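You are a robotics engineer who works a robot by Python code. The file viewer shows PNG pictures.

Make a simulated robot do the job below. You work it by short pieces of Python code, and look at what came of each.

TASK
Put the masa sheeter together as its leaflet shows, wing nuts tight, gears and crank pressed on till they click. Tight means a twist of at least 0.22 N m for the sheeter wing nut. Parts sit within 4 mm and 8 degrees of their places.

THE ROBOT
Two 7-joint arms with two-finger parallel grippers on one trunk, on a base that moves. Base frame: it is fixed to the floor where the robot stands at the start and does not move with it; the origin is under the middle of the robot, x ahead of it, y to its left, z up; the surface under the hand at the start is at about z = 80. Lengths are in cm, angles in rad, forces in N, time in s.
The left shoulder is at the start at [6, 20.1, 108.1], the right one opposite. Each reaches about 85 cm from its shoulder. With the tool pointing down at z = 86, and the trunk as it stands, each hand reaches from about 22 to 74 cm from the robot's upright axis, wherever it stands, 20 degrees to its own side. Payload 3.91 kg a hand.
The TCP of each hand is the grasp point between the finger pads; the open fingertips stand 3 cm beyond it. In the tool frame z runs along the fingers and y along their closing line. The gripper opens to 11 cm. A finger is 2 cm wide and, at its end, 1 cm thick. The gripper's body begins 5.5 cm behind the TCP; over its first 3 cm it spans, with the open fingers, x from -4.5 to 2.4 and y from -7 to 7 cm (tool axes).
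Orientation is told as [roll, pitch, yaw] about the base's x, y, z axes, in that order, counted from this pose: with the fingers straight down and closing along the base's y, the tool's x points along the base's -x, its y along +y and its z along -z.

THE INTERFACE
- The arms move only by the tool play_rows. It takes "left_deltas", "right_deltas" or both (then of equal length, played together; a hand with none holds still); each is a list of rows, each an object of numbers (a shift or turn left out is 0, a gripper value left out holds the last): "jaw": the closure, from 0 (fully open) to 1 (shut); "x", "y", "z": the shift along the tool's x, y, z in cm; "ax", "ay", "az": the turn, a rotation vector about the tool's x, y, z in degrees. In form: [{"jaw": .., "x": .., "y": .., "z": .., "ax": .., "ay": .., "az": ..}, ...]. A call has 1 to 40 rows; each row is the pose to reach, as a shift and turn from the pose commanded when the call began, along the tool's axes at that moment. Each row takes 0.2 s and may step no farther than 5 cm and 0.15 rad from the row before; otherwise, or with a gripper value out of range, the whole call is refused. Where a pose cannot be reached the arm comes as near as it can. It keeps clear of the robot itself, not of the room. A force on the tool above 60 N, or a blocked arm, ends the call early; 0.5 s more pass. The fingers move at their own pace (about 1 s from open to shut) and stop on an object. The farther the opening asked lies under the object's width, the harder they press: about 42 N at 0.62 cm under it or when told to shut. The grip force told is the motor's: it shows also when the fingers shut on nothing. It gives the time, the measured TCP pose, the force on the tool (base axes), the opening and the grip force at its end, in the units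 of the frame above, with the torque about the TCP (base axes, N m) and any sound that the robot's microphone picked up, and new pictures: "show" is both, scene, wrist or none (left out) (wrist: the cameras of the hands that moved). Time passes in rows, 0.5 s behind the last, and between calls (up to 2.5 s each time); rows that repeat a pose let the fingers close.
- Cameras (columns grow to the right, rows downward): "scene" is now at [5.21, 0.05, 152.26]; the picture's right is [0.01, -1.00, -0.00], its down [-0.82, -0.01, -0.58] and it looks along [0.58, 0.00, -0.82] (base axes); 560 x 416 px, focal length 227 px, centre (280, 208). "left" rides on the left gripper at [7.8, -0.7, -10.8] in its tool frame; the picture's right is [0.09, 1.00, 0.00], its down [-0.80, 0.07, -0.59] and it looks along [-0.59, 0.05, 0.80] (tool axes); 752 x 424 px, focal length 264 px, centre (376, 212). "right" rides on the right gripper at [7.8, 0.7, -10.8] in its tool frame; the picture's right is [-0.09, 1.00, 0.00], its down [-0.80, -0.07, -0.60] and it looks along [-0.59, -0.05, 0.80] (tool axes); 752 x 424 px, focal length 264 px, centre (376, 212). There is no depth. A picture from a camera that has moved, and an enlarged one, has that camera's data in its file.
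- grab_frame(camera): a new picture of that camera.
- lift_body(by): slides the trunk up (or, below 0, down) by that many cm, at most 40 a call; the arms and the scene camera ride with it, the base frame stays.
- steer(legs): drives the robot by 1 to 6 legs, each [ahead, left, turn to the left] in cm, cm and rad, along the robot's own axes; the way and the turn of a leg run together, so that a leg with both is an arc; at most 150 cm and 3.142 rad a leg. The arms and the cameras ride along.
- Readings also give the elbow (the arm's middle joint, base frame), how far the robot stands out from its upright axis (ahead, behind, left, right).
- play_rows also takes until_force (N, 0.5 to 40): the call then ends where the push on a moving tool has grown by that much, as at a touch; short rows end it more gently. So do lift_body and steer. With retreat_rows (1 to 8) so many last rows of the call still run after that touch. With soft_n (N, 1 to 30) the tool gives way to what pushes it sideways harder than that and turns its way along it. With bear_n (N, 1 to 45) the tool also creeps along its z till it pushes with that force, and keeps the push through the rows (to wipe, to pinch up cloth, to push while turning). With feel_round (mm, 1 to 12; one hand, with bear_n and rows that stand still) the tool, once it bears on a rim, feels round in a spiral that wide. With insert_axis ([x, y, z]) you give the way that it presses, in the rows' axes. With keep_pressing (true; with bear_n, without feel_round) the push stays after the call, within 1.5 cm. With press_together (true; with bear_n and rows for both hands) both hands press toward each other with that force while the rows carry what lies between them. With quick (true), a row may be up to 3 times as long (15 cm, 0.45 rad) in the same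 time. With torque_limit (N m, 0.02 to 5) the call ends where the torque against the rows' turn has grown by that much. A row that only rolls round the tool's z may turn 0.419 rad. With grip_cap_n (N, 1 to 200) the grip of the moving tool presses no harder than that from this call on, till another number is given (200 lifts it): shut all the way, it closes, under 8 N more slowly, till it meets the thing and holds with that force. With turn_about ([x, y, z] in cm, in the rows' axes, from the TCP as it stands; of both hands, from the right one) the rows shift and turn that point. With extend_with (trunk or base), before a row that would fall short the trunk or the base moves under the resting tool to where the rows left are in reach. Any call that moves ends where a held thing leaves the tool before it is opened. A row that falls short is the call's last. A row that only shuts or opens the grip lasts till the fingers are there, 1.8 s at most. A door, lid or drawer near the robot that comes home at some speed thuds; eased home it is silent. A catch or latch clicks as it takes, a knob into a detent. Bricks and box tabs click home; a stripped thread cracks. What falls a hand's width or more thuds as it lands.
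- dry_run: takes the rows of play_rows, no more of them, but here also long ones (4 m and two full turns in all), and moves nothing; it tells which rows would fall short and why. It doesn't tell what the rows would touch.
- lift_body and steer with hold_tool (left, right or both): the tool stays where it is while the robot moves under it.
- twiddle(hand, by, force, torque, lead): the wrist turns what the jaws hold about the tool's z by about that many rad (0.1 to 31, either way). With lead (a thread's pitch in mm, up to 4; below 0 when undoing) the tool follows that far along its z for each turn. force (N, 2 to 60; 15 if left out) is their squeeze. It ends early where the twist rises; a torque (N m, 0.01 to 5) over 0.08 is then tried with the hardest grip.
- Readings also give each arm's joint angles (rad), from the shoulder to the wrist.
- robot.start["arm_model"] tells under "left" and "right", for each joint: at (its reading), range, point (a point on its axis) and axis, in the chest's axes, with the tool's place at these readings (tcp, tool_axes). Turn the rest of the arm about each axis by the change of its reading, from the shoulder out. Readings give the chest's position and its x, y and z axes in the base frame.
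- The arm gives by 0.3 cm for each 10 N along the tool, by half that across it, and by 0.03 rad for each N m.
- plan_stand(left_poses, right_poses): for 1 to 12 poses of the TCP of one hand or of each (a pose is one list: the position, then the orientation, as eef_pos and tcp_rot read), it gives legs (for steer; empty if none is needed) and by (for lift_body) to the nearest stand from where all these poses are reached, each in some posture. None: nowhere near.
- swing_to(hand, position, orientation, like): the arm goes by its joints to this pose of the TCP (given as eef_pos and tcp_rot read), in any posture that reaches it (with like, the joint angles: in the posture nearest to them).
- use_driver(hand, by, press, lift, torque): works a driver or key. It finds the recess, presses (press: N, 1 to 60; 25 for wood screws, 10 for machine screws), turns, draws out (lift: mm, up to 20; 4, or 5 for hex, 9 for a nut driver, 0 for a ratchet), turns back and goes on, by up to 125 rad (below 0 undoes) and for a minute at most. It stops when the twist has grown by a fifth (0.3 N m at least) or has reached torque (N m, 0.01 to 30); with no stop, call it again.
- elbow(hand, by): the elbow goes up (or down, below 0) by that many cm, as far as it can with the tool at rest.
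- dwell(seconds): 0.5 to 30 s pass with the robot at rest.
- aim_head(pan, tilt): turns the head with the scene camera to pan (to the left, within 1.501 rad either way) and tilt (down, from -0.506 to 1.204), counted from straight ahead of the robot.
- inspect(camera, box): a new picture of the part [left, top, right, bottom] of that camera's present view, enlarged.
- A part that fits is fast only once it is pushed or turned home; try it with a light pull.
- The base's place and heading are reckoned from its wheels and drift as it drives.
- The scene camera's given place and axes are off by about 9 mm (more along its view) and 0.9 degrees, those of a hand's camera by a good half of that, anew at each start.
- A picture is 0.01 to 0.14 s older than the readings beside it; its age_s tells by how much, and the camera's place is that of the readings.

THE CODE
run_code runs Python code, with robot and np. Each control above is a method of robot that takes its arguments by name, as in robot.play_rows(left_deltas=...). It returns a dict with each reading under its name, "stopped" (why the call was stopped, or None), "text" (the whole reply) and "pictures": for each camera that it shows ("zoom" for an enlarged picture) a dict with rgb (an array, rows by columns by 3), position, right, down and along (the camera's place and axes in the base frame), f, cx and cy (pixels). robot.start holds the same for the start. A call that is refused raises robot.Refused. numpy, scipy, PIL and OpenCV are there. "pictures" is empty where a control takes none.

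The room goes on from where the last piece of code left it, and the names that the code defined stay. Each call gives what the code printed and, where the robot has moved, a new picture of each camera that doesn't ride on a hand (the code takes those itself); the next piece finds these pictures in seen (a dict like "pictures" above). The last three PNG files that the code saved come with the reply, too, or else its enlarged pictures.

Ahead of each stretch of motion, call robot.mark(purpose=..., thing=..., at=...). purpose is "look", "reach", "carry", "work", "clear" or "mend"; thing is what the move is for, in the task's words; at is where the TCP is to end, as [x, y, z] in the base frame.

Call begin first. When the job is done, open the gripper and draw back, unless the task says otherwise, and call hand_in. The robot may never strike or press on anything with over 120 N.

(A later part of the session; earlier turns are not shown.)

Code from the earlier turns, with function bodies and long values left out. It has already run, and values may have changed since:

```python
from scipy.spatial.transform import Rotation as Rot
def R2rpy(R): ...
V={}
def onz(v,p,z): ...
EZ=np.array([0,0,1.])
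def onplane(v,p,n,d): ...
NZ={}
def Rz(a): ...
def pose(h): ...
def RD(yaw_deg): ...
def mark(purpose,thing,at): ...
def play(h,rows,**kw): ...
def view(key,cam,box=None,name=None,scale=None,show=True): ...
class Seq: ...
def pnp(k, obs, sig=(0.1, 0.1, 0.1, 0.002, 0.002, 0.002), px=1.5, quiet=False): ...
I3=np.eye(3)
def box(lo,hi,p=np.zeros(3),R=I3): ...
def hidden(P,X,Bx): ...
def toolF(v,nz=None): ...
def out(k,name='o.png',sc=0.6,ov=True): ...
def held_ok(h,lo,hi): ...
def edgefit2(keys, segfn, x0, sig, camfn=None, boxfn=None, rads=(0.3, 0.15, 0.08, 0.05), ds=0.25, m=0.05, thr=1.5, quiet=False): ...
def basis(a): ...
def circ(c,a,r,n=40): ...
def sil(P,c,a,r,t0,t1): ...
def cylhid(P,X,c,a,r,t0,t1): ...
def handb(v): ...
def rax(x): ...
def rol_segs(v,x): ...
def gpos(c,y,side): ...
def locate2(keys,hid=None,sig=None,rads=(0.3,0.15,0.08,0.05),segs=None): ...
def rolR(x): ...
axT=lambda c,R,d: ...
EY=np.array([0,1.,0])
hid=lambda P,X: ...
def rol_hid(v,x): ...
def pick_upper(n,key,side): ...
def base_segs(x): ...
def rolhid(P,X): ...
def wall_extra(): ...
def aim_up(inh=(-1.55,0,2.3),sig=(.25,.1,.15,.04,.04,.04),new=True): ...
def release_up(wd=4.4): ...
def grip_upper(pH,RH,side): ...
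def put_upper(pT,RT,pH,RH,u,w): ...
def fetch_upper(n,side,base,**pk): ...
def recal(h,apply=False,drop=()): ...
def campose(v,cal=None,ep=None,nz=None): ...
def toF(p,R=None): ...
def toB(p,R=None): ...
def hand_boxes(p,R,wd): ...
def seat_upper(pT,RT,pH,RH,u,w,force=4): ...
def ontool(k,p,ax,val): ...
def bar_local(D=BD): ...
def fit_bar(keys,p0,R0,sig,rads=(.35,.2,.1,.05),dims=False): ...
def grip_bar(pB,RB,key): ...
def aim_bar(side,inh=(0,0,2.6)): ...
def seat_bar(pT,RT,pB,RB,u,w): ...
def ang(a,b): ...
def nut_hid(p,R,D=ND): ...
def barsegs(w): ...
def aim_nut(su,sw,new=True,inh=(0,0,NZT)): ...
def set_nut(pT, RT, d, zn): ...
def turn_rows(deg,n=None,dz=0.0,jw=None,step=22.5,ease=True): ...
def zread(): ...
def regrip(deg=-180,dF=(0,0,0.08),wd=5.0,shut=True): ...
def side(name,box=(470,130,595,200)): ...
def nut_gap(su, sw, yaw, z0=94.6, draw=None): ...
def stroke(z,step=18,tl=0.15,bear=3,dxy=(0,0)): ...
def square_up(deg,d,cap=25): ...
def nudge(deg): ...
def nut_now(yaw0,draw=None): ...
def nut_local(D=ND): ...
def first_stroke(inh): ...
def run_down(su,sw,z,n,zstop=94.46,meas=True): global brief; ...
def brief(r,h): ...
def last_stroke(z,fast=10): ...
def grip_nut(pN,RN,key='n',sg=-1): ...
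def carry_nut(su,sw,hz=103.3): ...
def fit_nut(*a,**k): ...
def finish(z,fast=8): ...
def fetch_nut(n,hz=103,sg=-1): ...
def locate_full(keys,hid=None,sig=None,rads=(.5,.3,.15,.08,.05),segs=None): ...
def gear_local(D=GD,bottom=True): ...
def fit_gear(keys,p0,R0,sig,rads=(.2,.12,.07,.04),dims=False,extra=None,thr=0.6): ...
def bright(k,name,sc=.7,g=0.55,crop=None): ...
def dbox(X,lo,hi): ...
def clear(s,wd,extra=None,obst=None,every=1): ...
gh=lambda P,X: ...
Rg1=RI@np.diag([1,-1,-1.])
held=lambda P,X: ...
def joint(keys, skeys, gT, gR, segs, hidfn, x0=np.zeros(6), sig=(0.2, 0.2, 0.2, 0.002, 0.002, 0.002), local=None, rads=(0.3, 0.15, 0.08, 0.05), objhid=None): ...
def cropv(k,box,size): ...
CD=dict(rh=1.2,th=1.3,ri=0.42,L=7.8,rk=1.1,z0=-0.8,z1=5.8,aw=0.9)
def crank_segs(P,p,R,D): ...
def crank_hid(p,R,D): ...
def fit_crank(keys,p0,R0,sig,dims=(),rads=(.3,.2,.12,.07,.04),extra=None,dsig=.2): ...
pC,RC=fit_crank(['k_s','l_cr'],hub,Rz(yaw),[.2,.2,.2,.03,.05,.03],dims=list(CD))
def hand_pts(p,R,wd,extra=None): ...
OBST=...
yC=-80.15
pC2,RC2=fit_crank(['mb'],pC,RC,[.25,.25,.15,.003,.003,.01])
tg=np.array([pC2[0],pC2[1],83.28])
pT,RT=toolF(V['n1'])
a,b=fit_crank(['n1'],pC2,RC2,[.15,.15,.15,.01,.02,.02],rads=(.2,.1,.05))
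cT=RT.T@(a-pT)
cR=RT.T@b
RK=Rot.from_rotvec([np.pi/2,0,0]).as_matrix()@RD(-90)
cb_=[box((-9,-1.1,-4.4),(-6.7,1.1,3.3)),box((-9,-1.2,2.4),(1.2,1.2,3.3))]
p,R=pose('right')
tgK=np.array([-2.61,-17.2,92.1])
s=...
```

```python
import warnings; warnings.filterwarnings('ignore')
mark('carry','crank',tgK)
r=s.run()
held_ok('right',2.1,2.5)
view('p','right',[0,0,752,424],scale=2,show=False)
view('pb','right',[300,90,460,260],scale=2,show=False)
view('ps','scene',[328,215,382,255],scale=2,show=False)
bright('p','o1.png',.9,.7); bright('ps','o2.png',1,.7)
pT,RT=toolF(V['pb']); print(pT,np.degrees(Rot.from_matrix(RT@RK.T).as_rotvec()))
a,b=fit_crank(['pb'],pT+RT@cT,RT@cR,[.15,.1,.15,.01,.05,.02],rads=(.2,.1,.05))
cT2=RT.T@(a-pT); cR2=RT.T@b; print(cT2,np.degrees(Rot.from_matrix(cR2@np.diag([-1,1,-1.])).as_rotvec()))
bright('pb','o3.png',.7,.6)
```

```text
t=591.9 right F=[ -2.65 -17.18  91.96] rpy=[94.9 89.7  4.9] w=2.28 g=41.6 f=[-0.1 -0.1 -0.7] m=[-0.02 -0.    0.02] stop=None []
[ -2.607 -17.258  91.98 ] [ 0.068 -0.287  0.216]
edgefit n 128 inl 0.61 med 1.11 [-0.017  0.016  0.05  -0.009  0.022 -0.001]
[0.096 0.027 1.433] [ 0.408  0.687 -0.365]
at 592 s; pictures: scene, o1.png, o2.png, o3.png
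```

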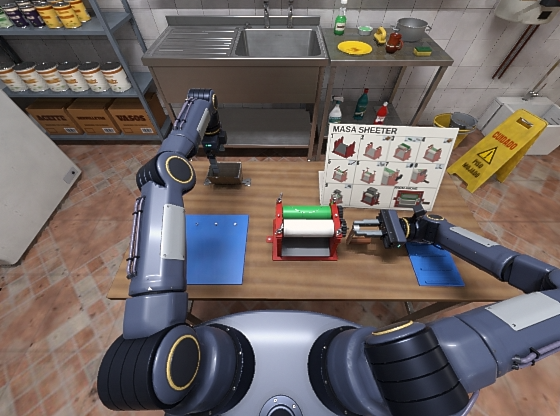

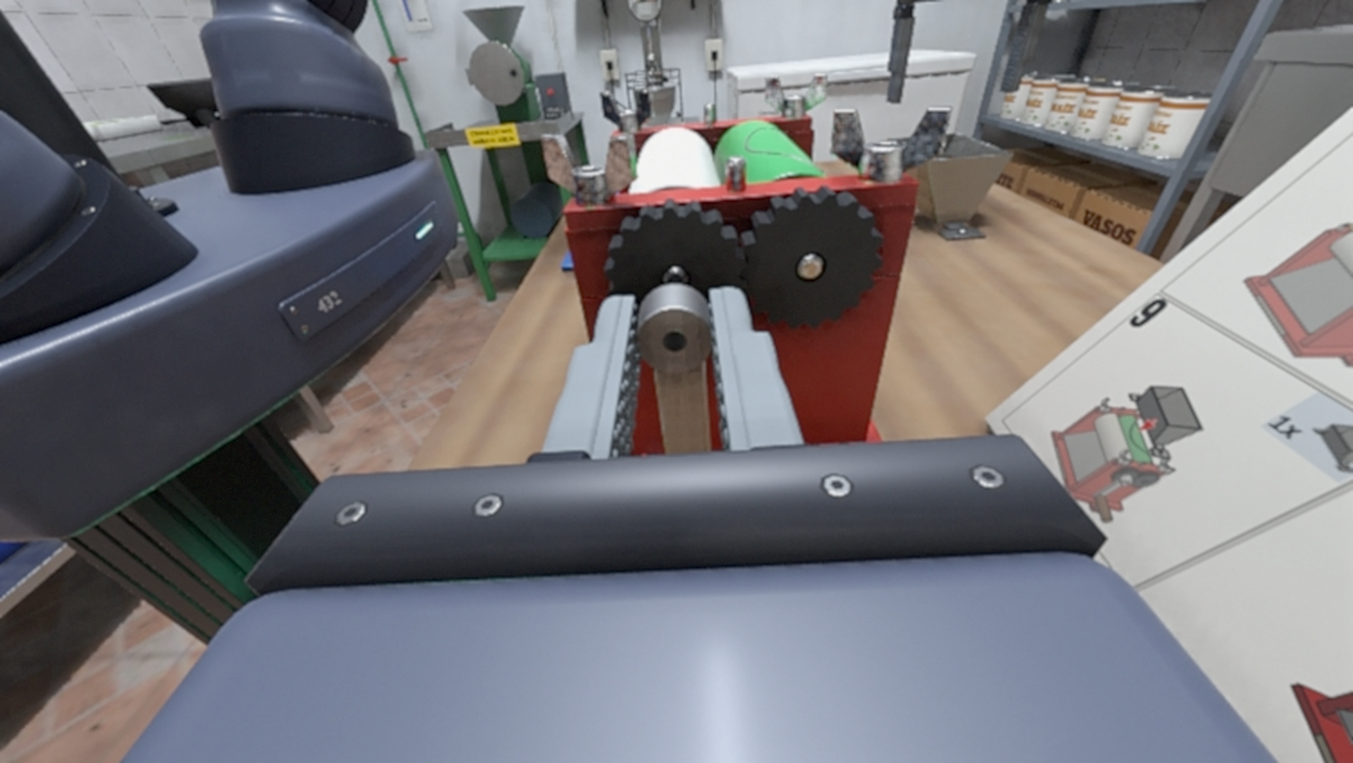

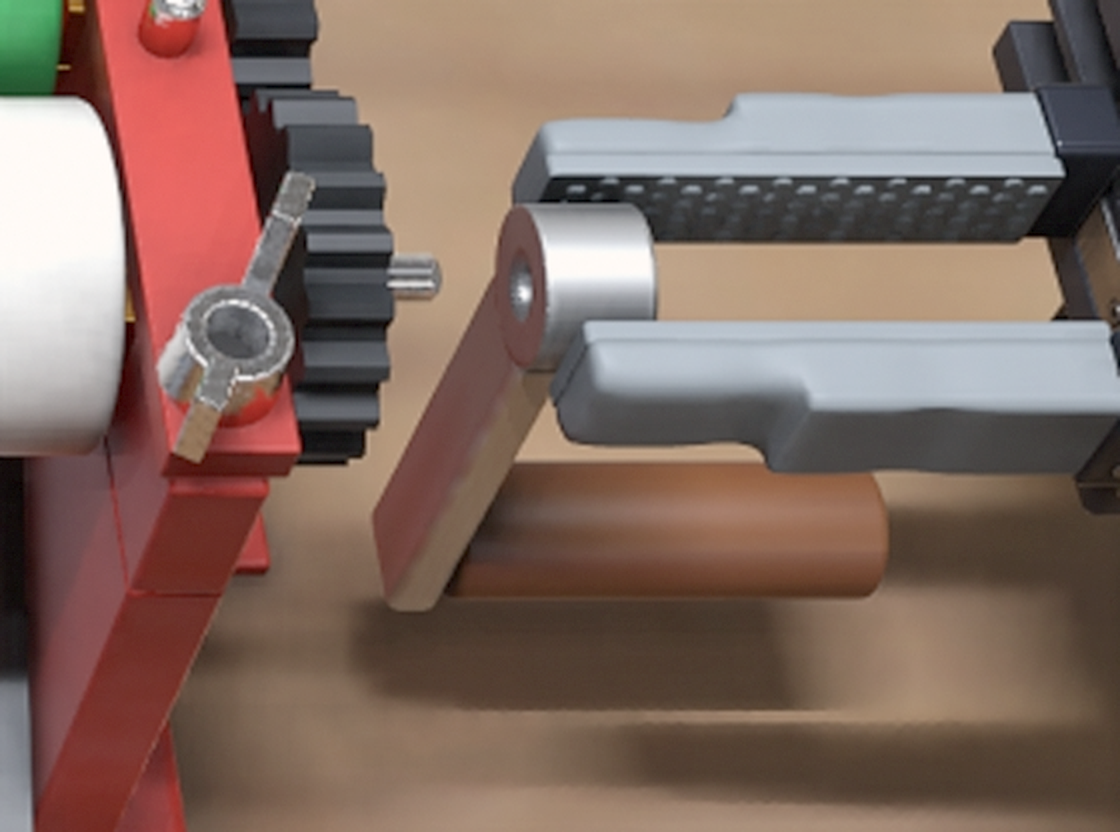

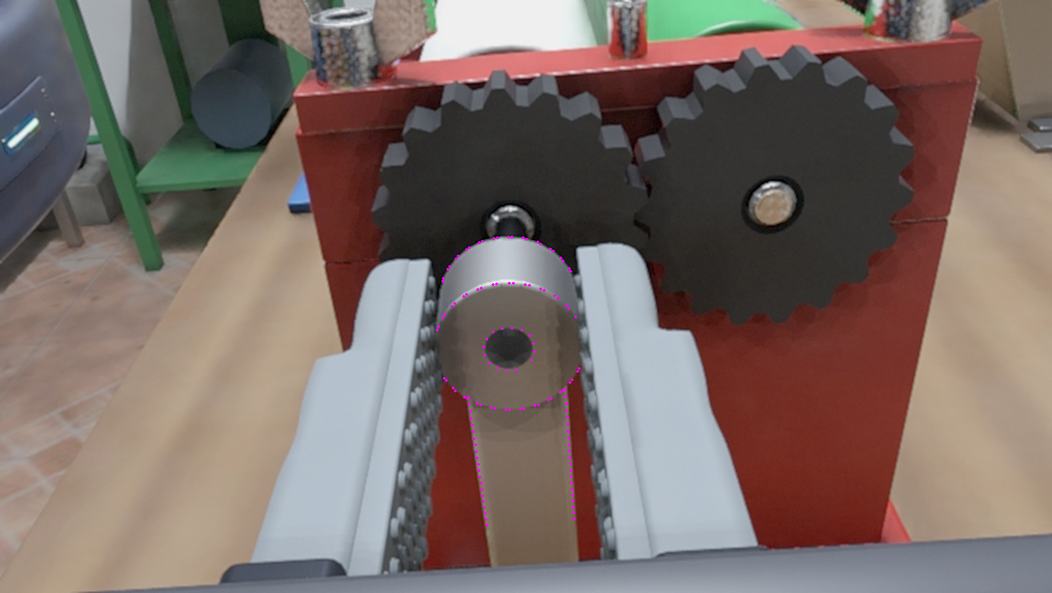

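```python
view('pc','right',[310,90,520,230],scale=2,show=False)
g1s=gear_local(bottom=False)@Rg1.T+np.array([2.6,-11.03,92.08])
g2s=gear_local(bottom=False)@(Rg1@Rz(np.radians(10))).T+np.array([-2.61,-11.22,92.1])
gh=lambda P,X: cylhid(P,X,np.array([2.6,-10.98,92.08]),EY,2.8,0,1.1)*(X[:,1]>-10.9)|cylhid(P,X,np.array([-2.61,-11.17,92.1]),EY,2.8,0,1.1)*(X[:,1]>-10.9)|crank_hid(a,b,{**CD,'rh':1.35})(P,X)
p3,R3=locate_full(['p','pc'],hid=gh,sig=[.15,.1,.15]+[.002]*3,rads=(.3,.15,.08,.05),segs=np.concatenate([g1s,g2s]))
bright('pc','o1.png',.8,.6)
view('pt','scene',[334,222,358,240],scale=2,show=False); bright('pt','o2.png',1,.8)
print('hub outer face',p3+R3@cT2,'inner',p3+R3@(cT2+cR2@[0,0,-1.58]))
```

```text
edgefit n 411 inl 0.83 med 0.93 [-0.064 -0.009  0.1   -0.     0.003 -0.004]
tool [ -2.644 -17.267  92.078] [110.63  89.86  20.6 ] reading [ -2.653 -17.179  91.96 ]
hub outer face [ -2.616 -15.834  92.175] inner [ -2.627 -14.254  92.196]
at 592 s; pictures: o1.png, o2.png
```

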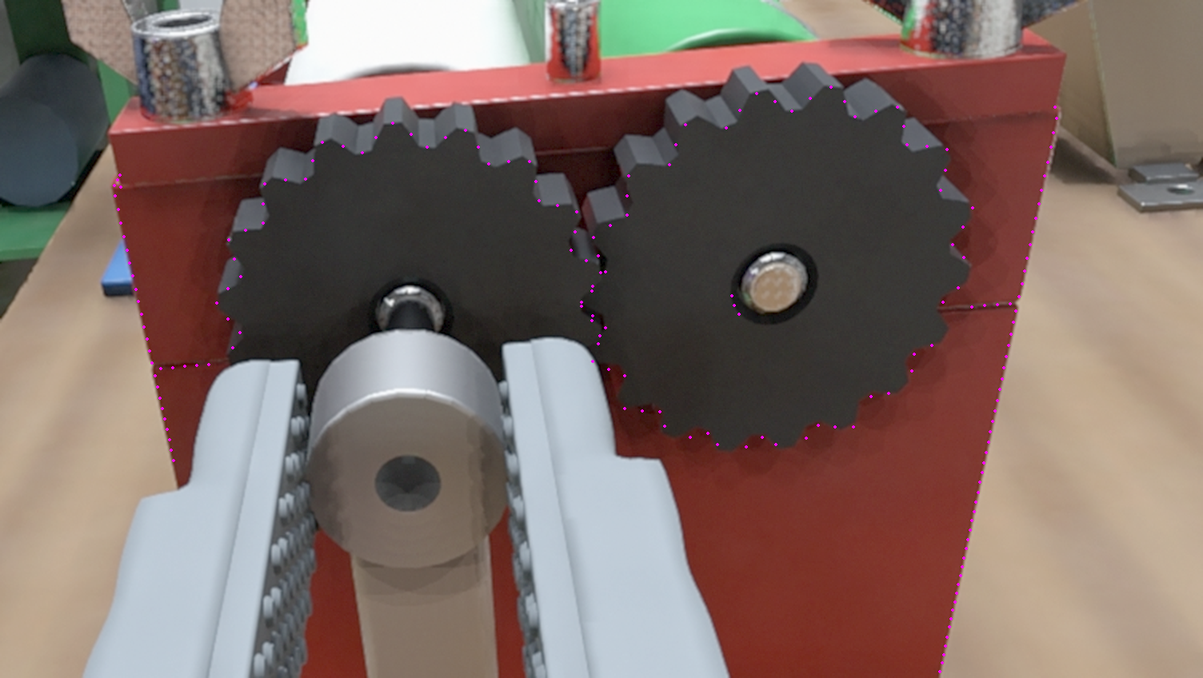

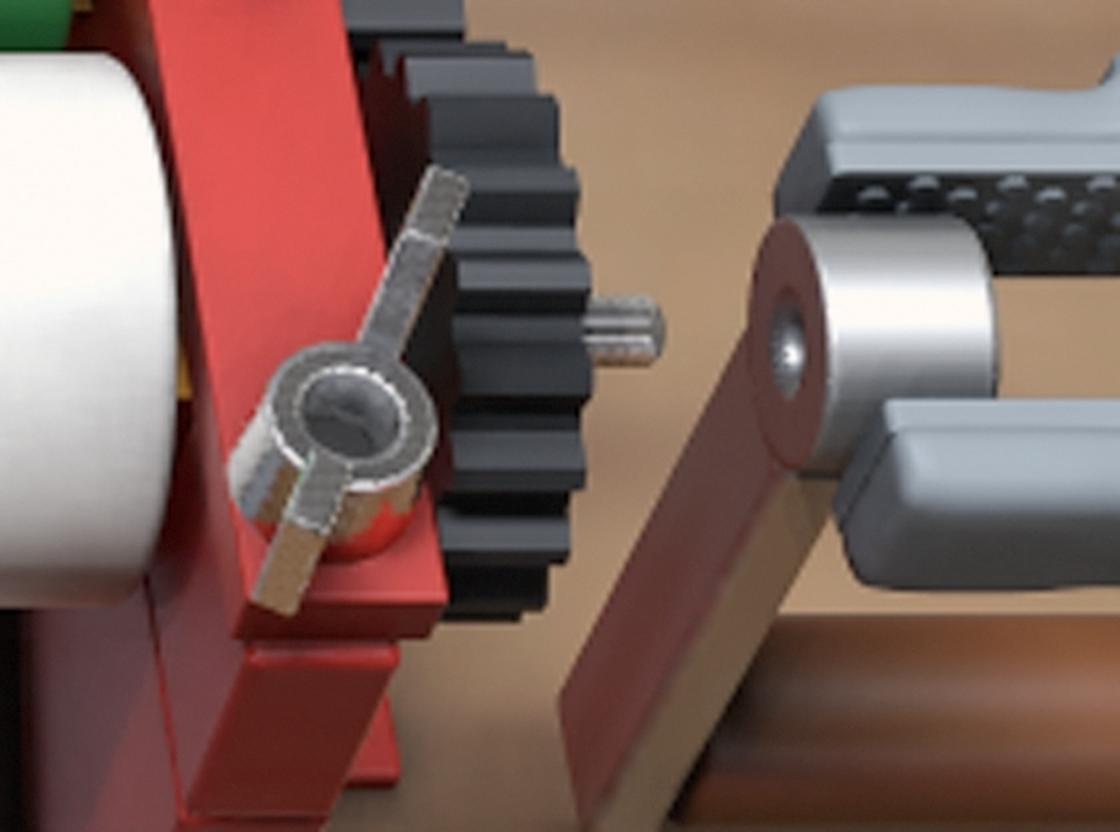

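```python
sk=('scene',V['pt']['t']); NZ[sk]=NZ[('scene',V['g2s']['t'])].copy()
print('tip',onz('pt',(660,330.5),92.1))
pnp('pt',[('pt',np.array([-2.612,-12.63,92.1]),(660,330.5))],sig=(.1,.1,.1,.001,.001,.001))
hb=hand_boxes(p3,R3,2.28)
a2,b2=fit_crank(['pb','pt','ps'],p3+R3@(cT2+[-.12,0,.18]),R3@cR2,[.2,.2,.2,.02,.03,.02],dims=['rh','th','ri'],dsig=.05,rads=(.2,.12,.07,.04),extra=lambda P,X: hidden(P,X,hb))
print('outer',a2,'inner',a2-b2[:,2]*CD['th'],'axis',b2[:,2],'arm',b2[:,0],CD)
print('shaft in hand cam',onplane('pc',np.array((412,313))/.8,EY,-11.22), 'green',onplane('pc',np.array((776,284))/.8,EY,-11.03))
bright('pt','o1.png',.8,.8); bright('ps','o2.png',.8,.8); bright('pb','o3.png',.7,.6)
```

```text
tip [ -2.655 -12.634  92.1  ]
pnp [ 0.011  0.026 -0.002] [ 0.157 -0.056  0.111] res [-0.1 -0. ]
edgefit n 458 inl 0.9 med 1.06 [ 0.037 -0.026 -0.082 -0.003 -0.004 -0.     1.184  1.631  0.384]
outer [ -2.642 -15.571  92.019] inner [ -2.657 -13.941  92.034] axis [ 0.009 -1.    -0.009] arm [ 0.008  0.009 -1.   ] {'rh': np.float64(1.183687829846214), 'th': np.float64(1.6309401930909329), 'ri': np.float64(0.3842417036802005), 'L': np.float64(7.858261608073479), 'rk': np.float64(1.086733668536047), 'z0': np.float64(-0.8192219138991554), 'z1': np.float64(5.867936243380551), 'aw': np.float64(0.8520973327321666)}
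shaft in hand cam [ -2.573 -11.22   92.202] green [  2.599 -11.03   92.13 ]
at 592 s; pictures: o1.png, o2.png, o3.png
```

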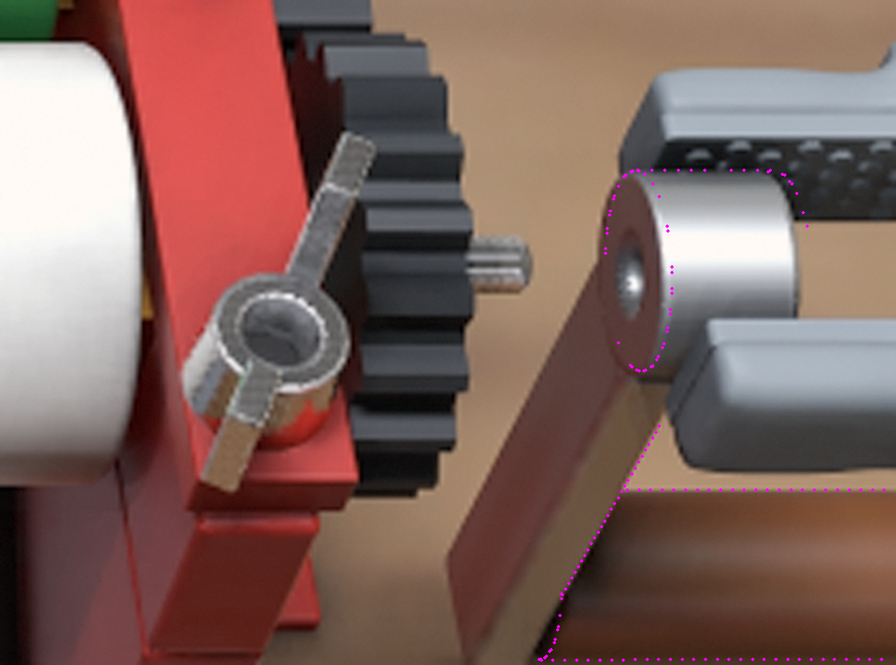

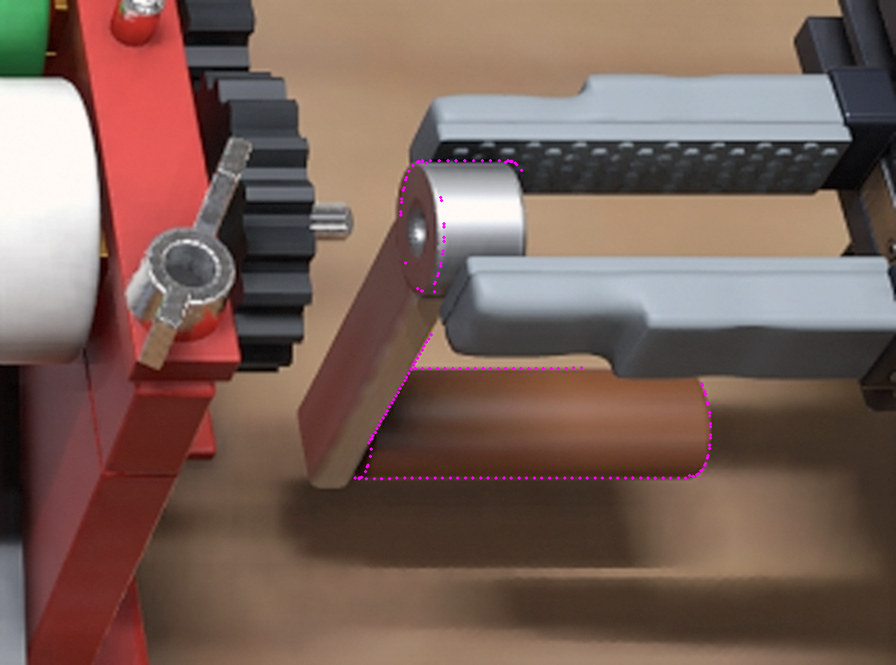

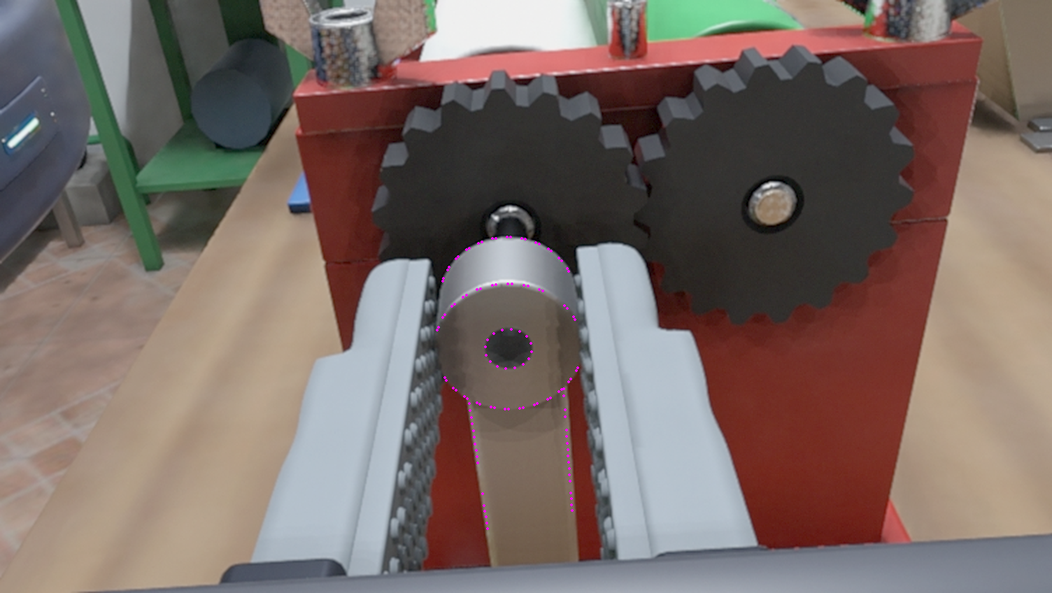

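```python
base=(p3,R3); pgoal=p3+np.array([0.07,0,0.08])
mark('work','crank',pgoal+[0,2.9,0])
s=Seq('right',base)
hts=[0.3,0.7,1.0,1.25]+list(np.arange(1.45,3.7,0.2))
s.seq=[(pgoal+EY*h,R3) for i,h in enumerate(hts)]; s.j=[None]*len(hts)
r=s.run(until_force=22)
view('q3u','scene',[328,215,368,245],scale=2,show=False); bright('q3u','o1.png',.8,.7)
view('q3b','right',[300,110,460,240],scale=2,show=False); bright('q3b','o2.png',.7,.6)
```

```text
t=595.3 right F=[ -2.67 -14.24  92.31] rpy=[115.3  89.7  25.3] w=2.28 g=41.8 f=[ -1.8 -14.7   1.8] m=[ 0.07 -0.03  0.12] stop=None ['heard: snap']
at 595 s; pictures: scene, o1.png, o2.png
```

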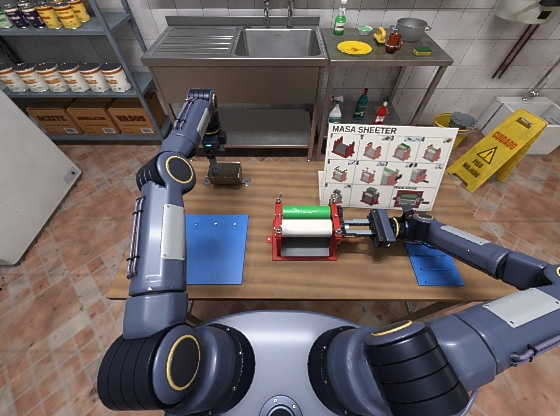

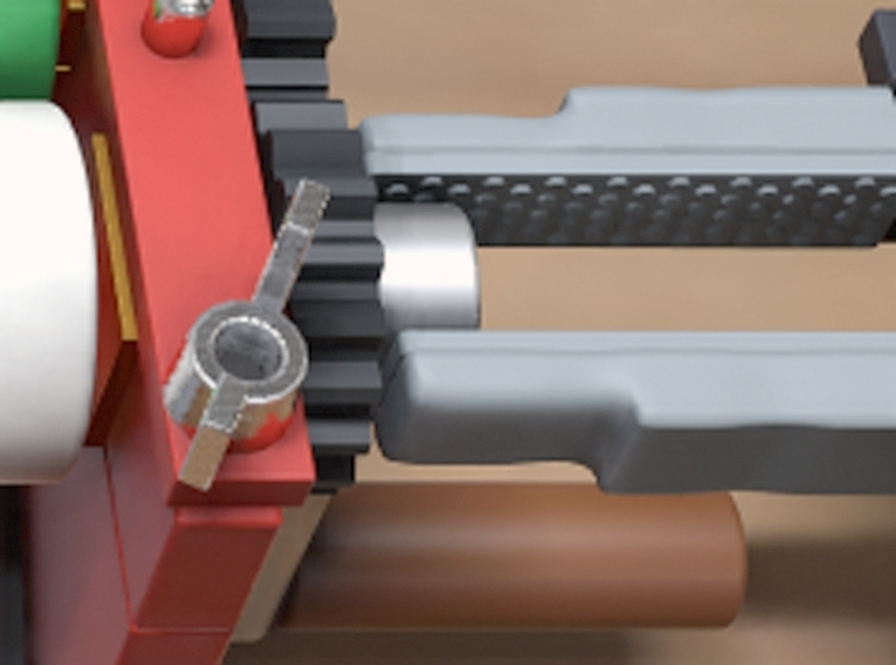

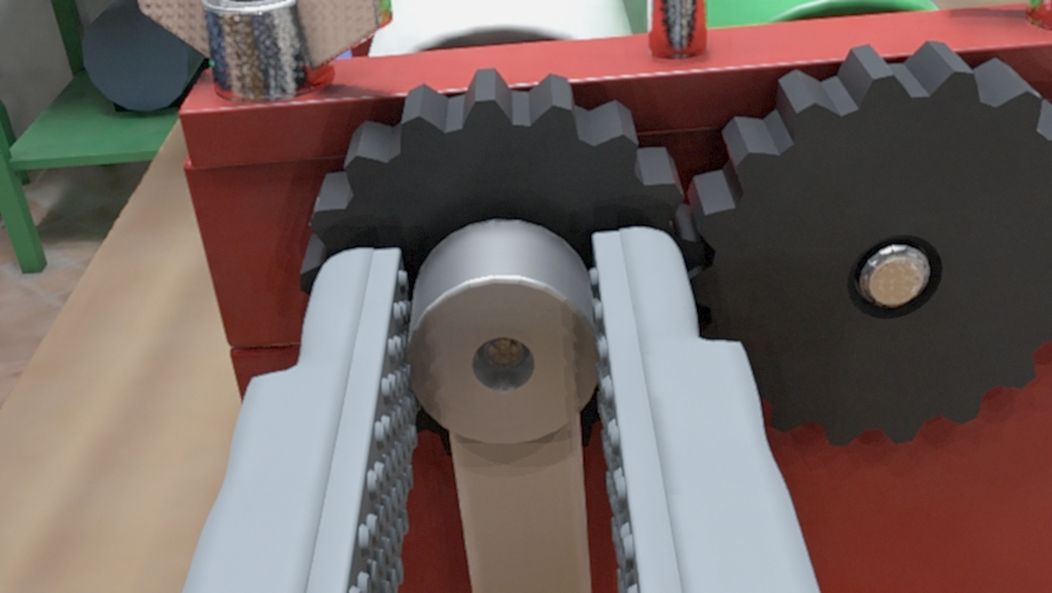

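```python
mark('work','crank',(-2.65,-14.7,92.1))
r=play('right',[dict(z=-0.4),dict(z=-0.85),dict(z=-1.25),dict(z=-1.25),dict(z=-1.25)])
view('q4b','right',[300,110,460,240],scale=2,show=False); bright('q4b','o2.png',.7,.6)
view('q4t','scene',[270,195,360,262],scale=2,show=False); out('q4t','o1.png',1)
```

```text
t=596.4 right F=[ -2.57 -14.59  92.3 ] rpy=[110.   89.7  19.9] w=2.28 g=41.9 f=[-0.7  1.2 -0.7] m=[ 0.04  0.01 -0.06] stop=None []
at 596 s; pictures: scene, o2.png, o1.png
```

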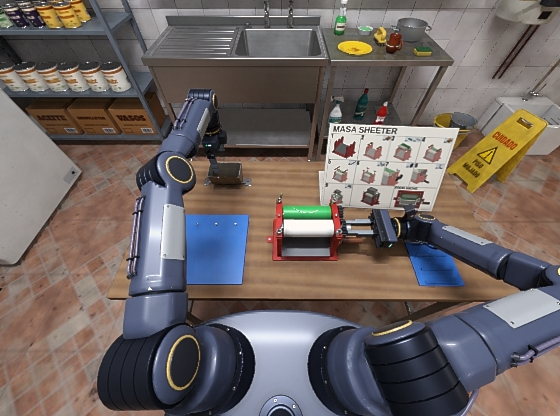

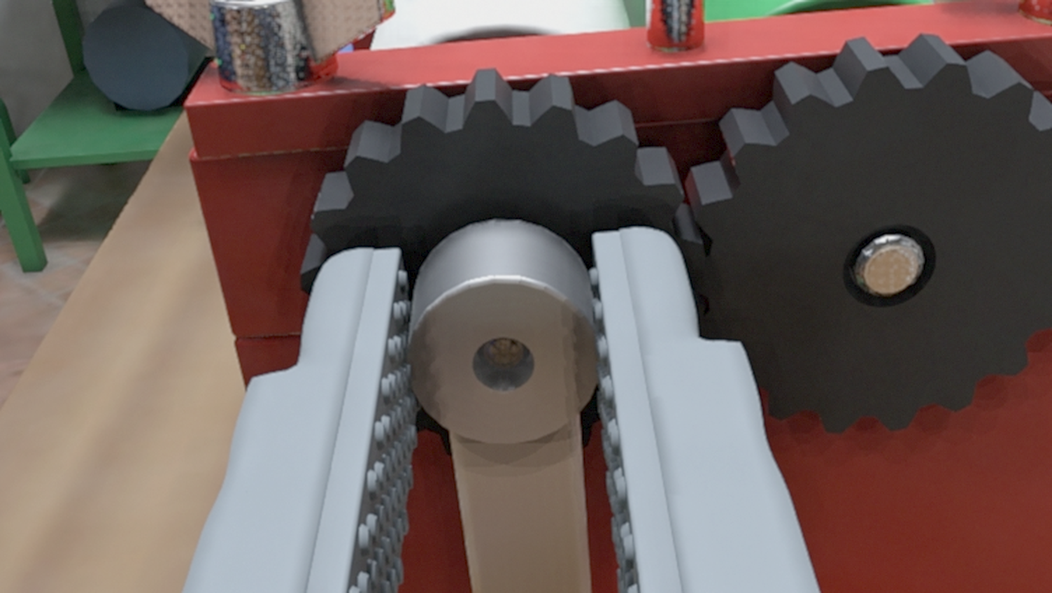

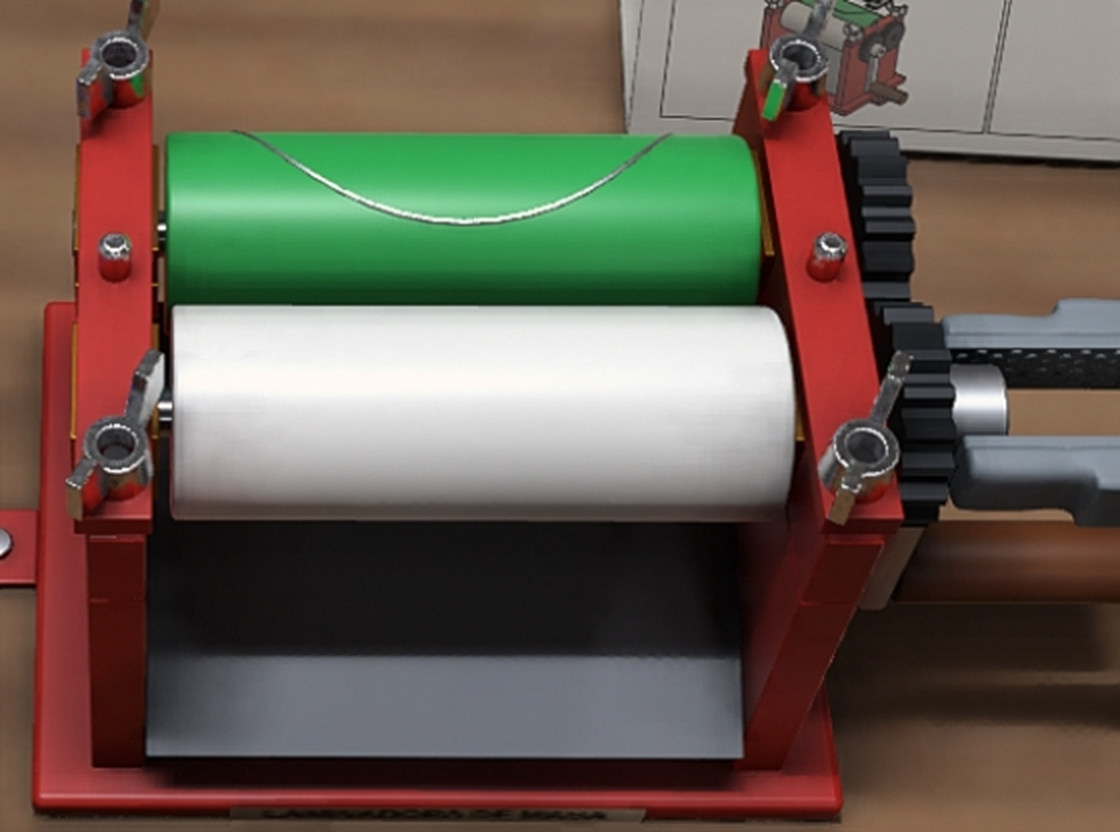

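```python
r=play('right',[dict(z=-0.33),dict(z=-0.33),dict(z=-0.33)])
view('q5b','right',[300,110,460,240],scale=2,show=False); bright('q5b','o2.png',.7,.6)
view('lh','left',[0,0,752,424],scale=2,show=False); bright('lh','o1.png',1,.7)
```

```text
t=597.1 right F=[ -2.52 -14.7   92.24] rpy=[107.3  89.8  17.6] w=2.28 g=41.4 f=[-0.9  7.2 -2.2] m=[ 0.03  0.02 -0.11] stop=None []
at 597 s; pictures: scene, o2.png, o1.png
```

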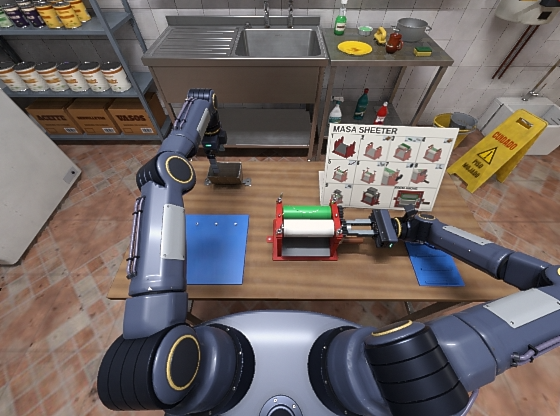

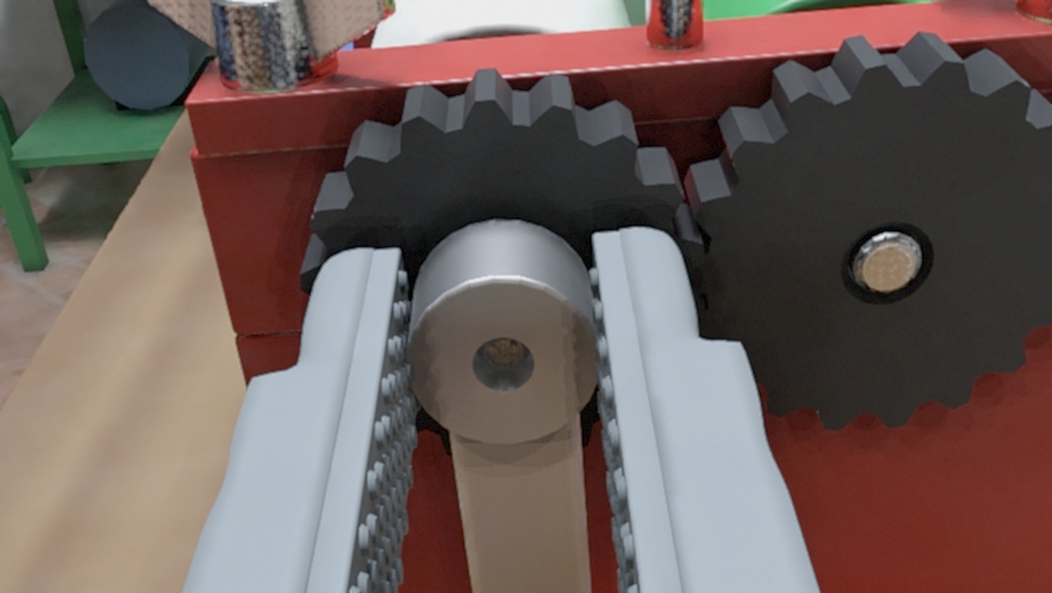

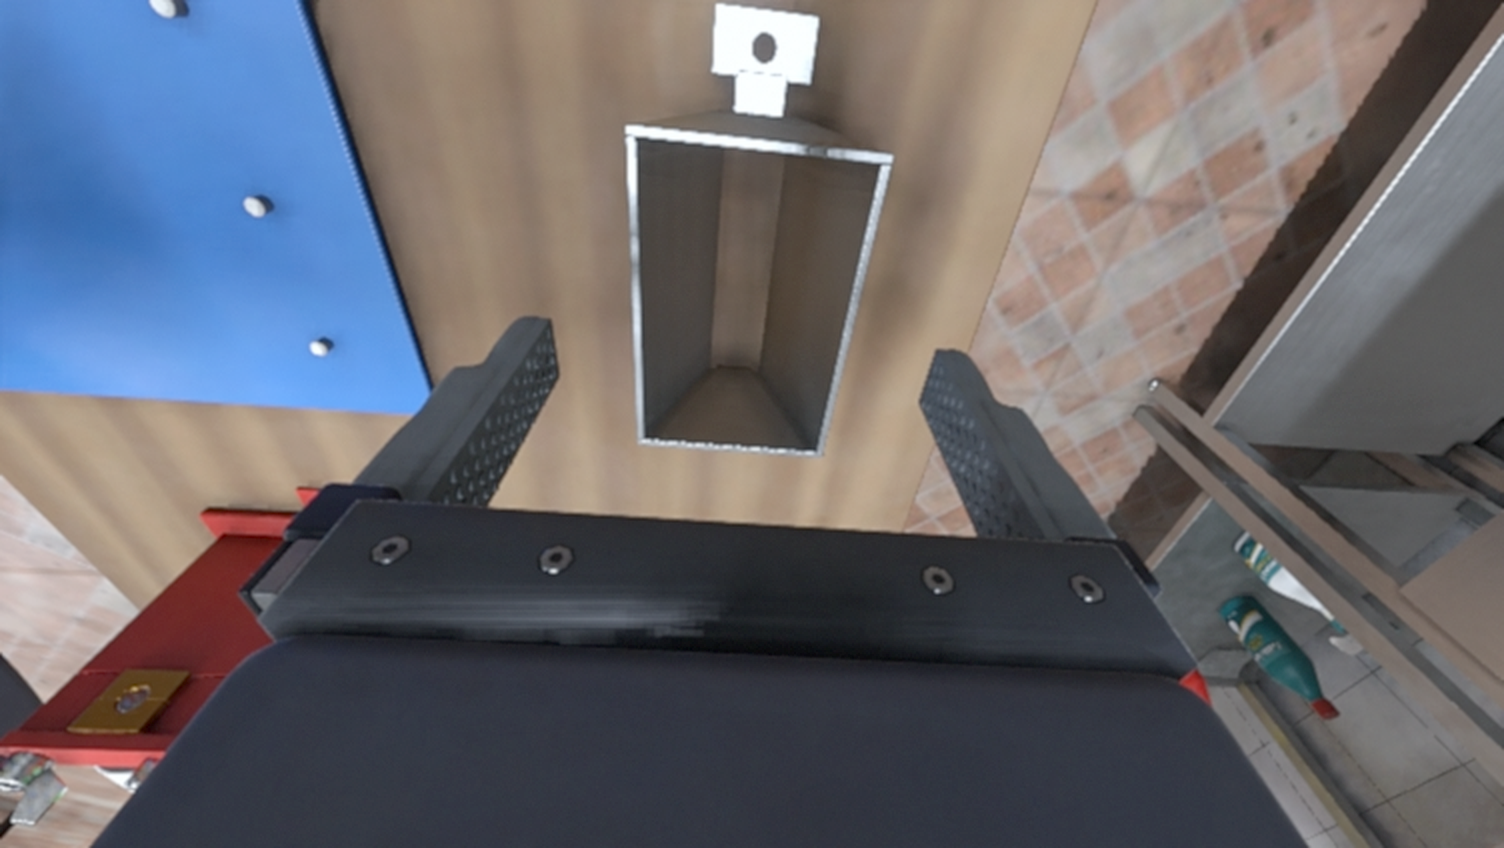

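```python
view('lha','left',[300,0,460,120],scale=2,show=False); out('lha','o1.png',.8)
view('lhs','scene',[198,152,258,197],scale=2,show=False); out('lhs','o2.png',1)
print(V['lha']['im'].size, toolF(V['lh']))
for nm,px in (('rim NL',(625,126)),('rim FL',(894,156)),('rim NR',(638,443)),('rim FR',(823,455))): print(nm,onz('lh',px,87.4))
for nm,px in (('lug a',(716,4)),('lug b',(819,16)),('lug c',(713,74)),('lug d',(811,85)),('hole',(764,47))): print(nm,onz('lh',px,80.3))
```

```text
(1504, 848) (array([26.998, 31.553, 94.878]), array([[ 0.007,  1.   ,  0.006],
       [ 1.   , -0.007,  0.005],
       [ 0.005,  0.006, -1.   ]]))
rim NL [22.963 36.956 87.4  ]
rim FL [31.348 36.786 87.4  ]
rim NR [22.769 24.577 87.4  ]
rim FR [31.064 24.494 87.4  ]
lug a [25.269 40.318 80.3  ]
lug b [29.204 40.273 80.3  ]
lug c [25.235 38.102 80.3  ]
lug d [29.223 38.044 80.3  ]
hole [27.199 39.146 80.3  ]
at 597 s; pictures: o1.png, o2.png
```

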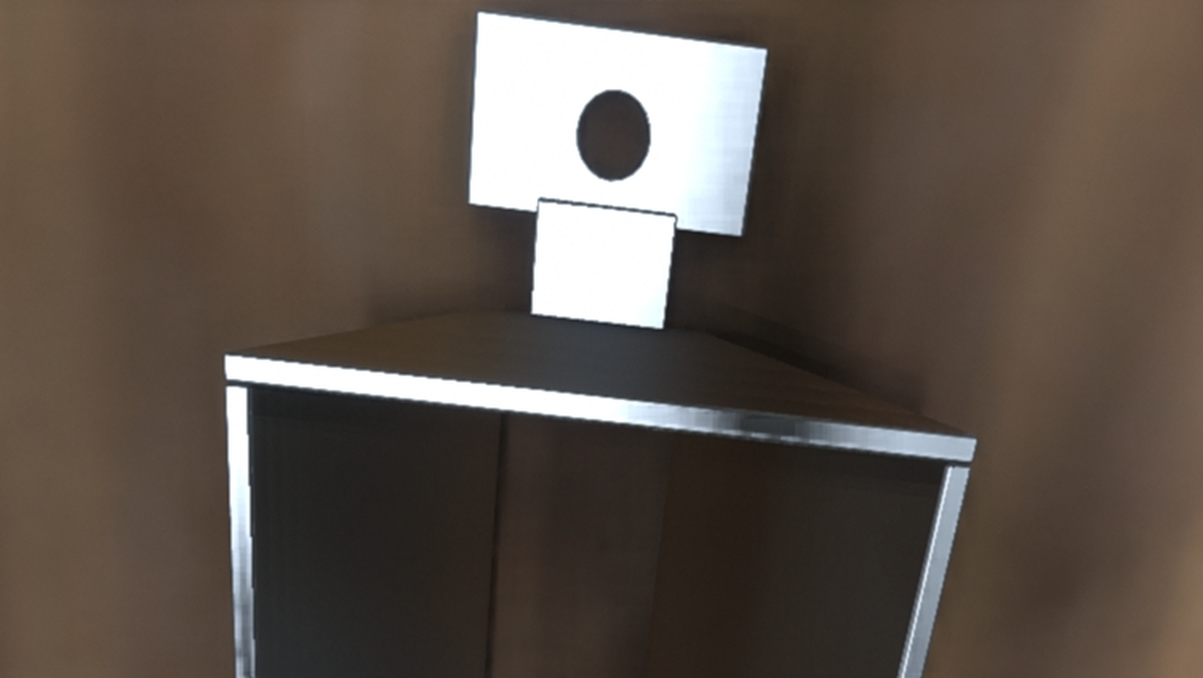

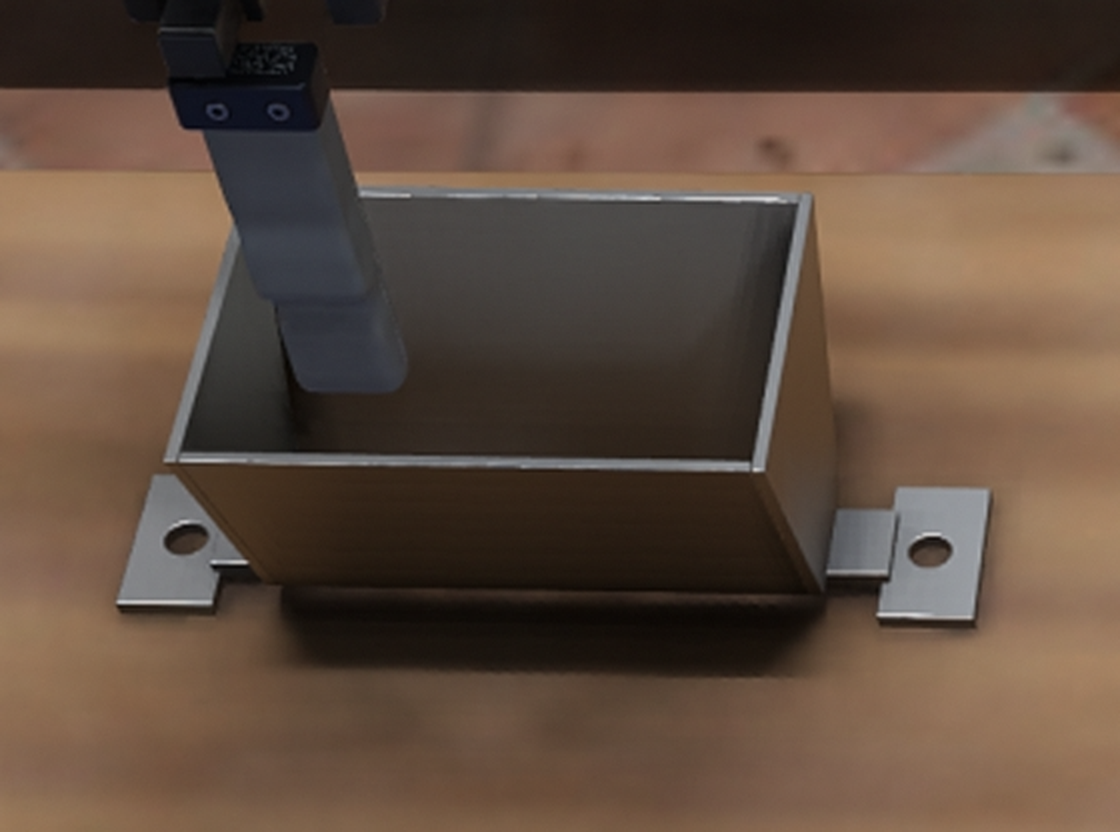

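```python
PD=dict(a=4.2,b=6.2,H=7.4,tw=.26,hy=8.5,hr=.49,la=2.0,l0=7.4,l1=9.6,lt=.3)
def rect(a,y0,y1,z):
    P=np.array([(-a,y0,z),(a,y0,z),(a,y1,z),(-a,y1,z)]); return np.stack([P,np.roll(P,-1,0)],1)
def hop_local(D):
    S=[rect(D['a'],-D['b'],D['b'],D['H']),rect(D['a']-D['tw'],-D['b']+D['tw'],D['b']-D['tw'],D['H'])]
    for s in(-1,1): S+=[rect(D['la'],s*D['l0'],s*D['l1'],D['lt']),circ(np.array([0,s*D['hy'],D['lt']]),EZ,D['hr'],16)]
    return np.concatenate(S)
def hop_hid(p,R,D):
    Bx=[box((-(1.3+(D['a']-1.3)*t),-D['b']+.03,.5+t*(D['H']-.6)-.3),(1.3+(D['a']-1.3)*t,D['b']-.03,.5+t*(D['H']-.6)),p,R) for t in np.linspace(0,1,14)]+[box((-1.05,s0,.32),(1.05,s1,.7),p,R) for s0,s1 in((6,7.7),(-7.7,-6))]
    return lambda P,X: hidden(P,X,Bx)&((X-p)@R[:,2]<D['H']-.5)
def fit_hop(keys,p0,R0,sig,dims=(),rads=(.3,.2,.12,.07),extra=None,dsig=.1):
    dn=list(dims); pr=lambda x:(p0+R0@x[:3],R0@Rot.from_rotvec(x[3:6]).as_matrix()); dd=lambda x:{**PD,**dict(zip(dn,x[6:]))}
    for k in keys: V[k].pop('ov',None)
    def sf(v,x): p,R=pr(x); return hop_local(dd(x))@R.T+p
    def bx(v,x):
        hb=handb(v); ch=hop_hid(*pr(x),dd(x)); return lambda P,X: (hidden(P,X,hb) if hb else False)|ch(P,X)|(extra(P,X) if extra else False)
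    x=edgefit2(keys,sf,np.r_[np.zeros(6),[PD[n] for n in dn]],np.r_[sig,[dsig]*len(dn)],None,bx,rads=rads,ds=.2,m=.03,thr=1.0); PD.update(dict(zip(dn,x[6:])))
    return pr(x)
print('scene holes',onz('lhs',(187,538),80.27),onz('lhs',(930,550),80.27))
print('scene rim',onz('lhs',(164,460),87.4),onz('lhs',(766,471),87.4),onz('lhs',(813,194),87.4))
pP,RP_=fit_hop(['lh','lha'],np.array([27.1,30.66,79.97]),Rz(np.radians(-.7)),[.2,.2,.05,.003,.003,.02],dims=['a','b','H','tw','hr','la','l0','l1'],rads=(.12,.1,.07))
print(pP,np.degrees(Rot.from_matrix(RP_).as_euler('xyz')),{k:round(float(v),2) for k,v in PD.items()})
bright('lh','o1.png',1.4,.8,crop=(520,0,1000,500))
```

```text
scene holes [27.135 38.8   80.27 ] [26.832 21.837 80.27 ]
scene rim [22.83  36.625 87.4  ] [22.566 24.064 87.4  ] [30.822 23.927 87.4  ]
edgefit n 680 inl 0.94 med 0.72 [-0.065 -0.041 -0.008  0.009 -0.001 -0.009  4.197  6.327  7.187  0.28   0.509  1.964  7.503  9.661]
[27.035 30.62  79.962] [ 0.539 -0.029 -1.199] {'a': 4.2, 'b': 6.33, 'H': 7.19, 'tw': 0.28, 'hy': 8.5, 'hr': 0.51, 'la': 1.96, 'l0': 7.5, 'l1': 9.66, 'lt': 0.3}
at 597 s; pictures: o1.png
```

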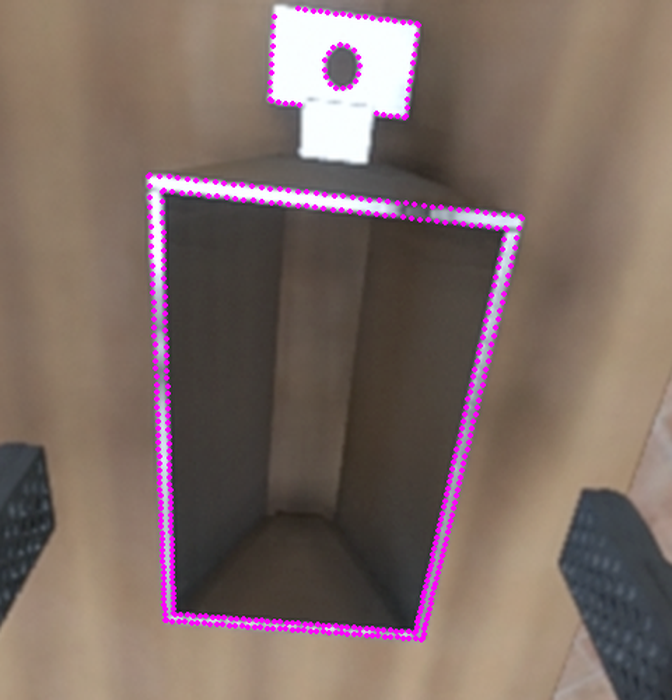

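```python
tgR=np.array([-2.0,-26,100.])
mark('clear','crank',tgR)
p,R=pose('right')
s=Seq('right').by([0,0.47,0],n=2).wait(1).grip(4.0).to([(p[0],-20.5,p[2]),tgR],blend=3,width=6,w0=.4).wait(1)
r=s.run()
view('t1','scene',[270,195,380,277],scale=2,show=False); out('t1','o1.png',1)
view('t2','right',[0,0,752,424],scale=2,show=False); bright('t2','o2.png',.9,.7)
```

```text
t=600.7 right F=[ -2.14 -26.41  99.83] rpy=[143.8  89.7  53.8] w=5.99 g=0.1 f=[-0.1 -0.1 -0.7] m=[ 0.02 -0.01 -0.01] stop=None []
at 601 s; pictures: scene, o1.png, o2.png
```

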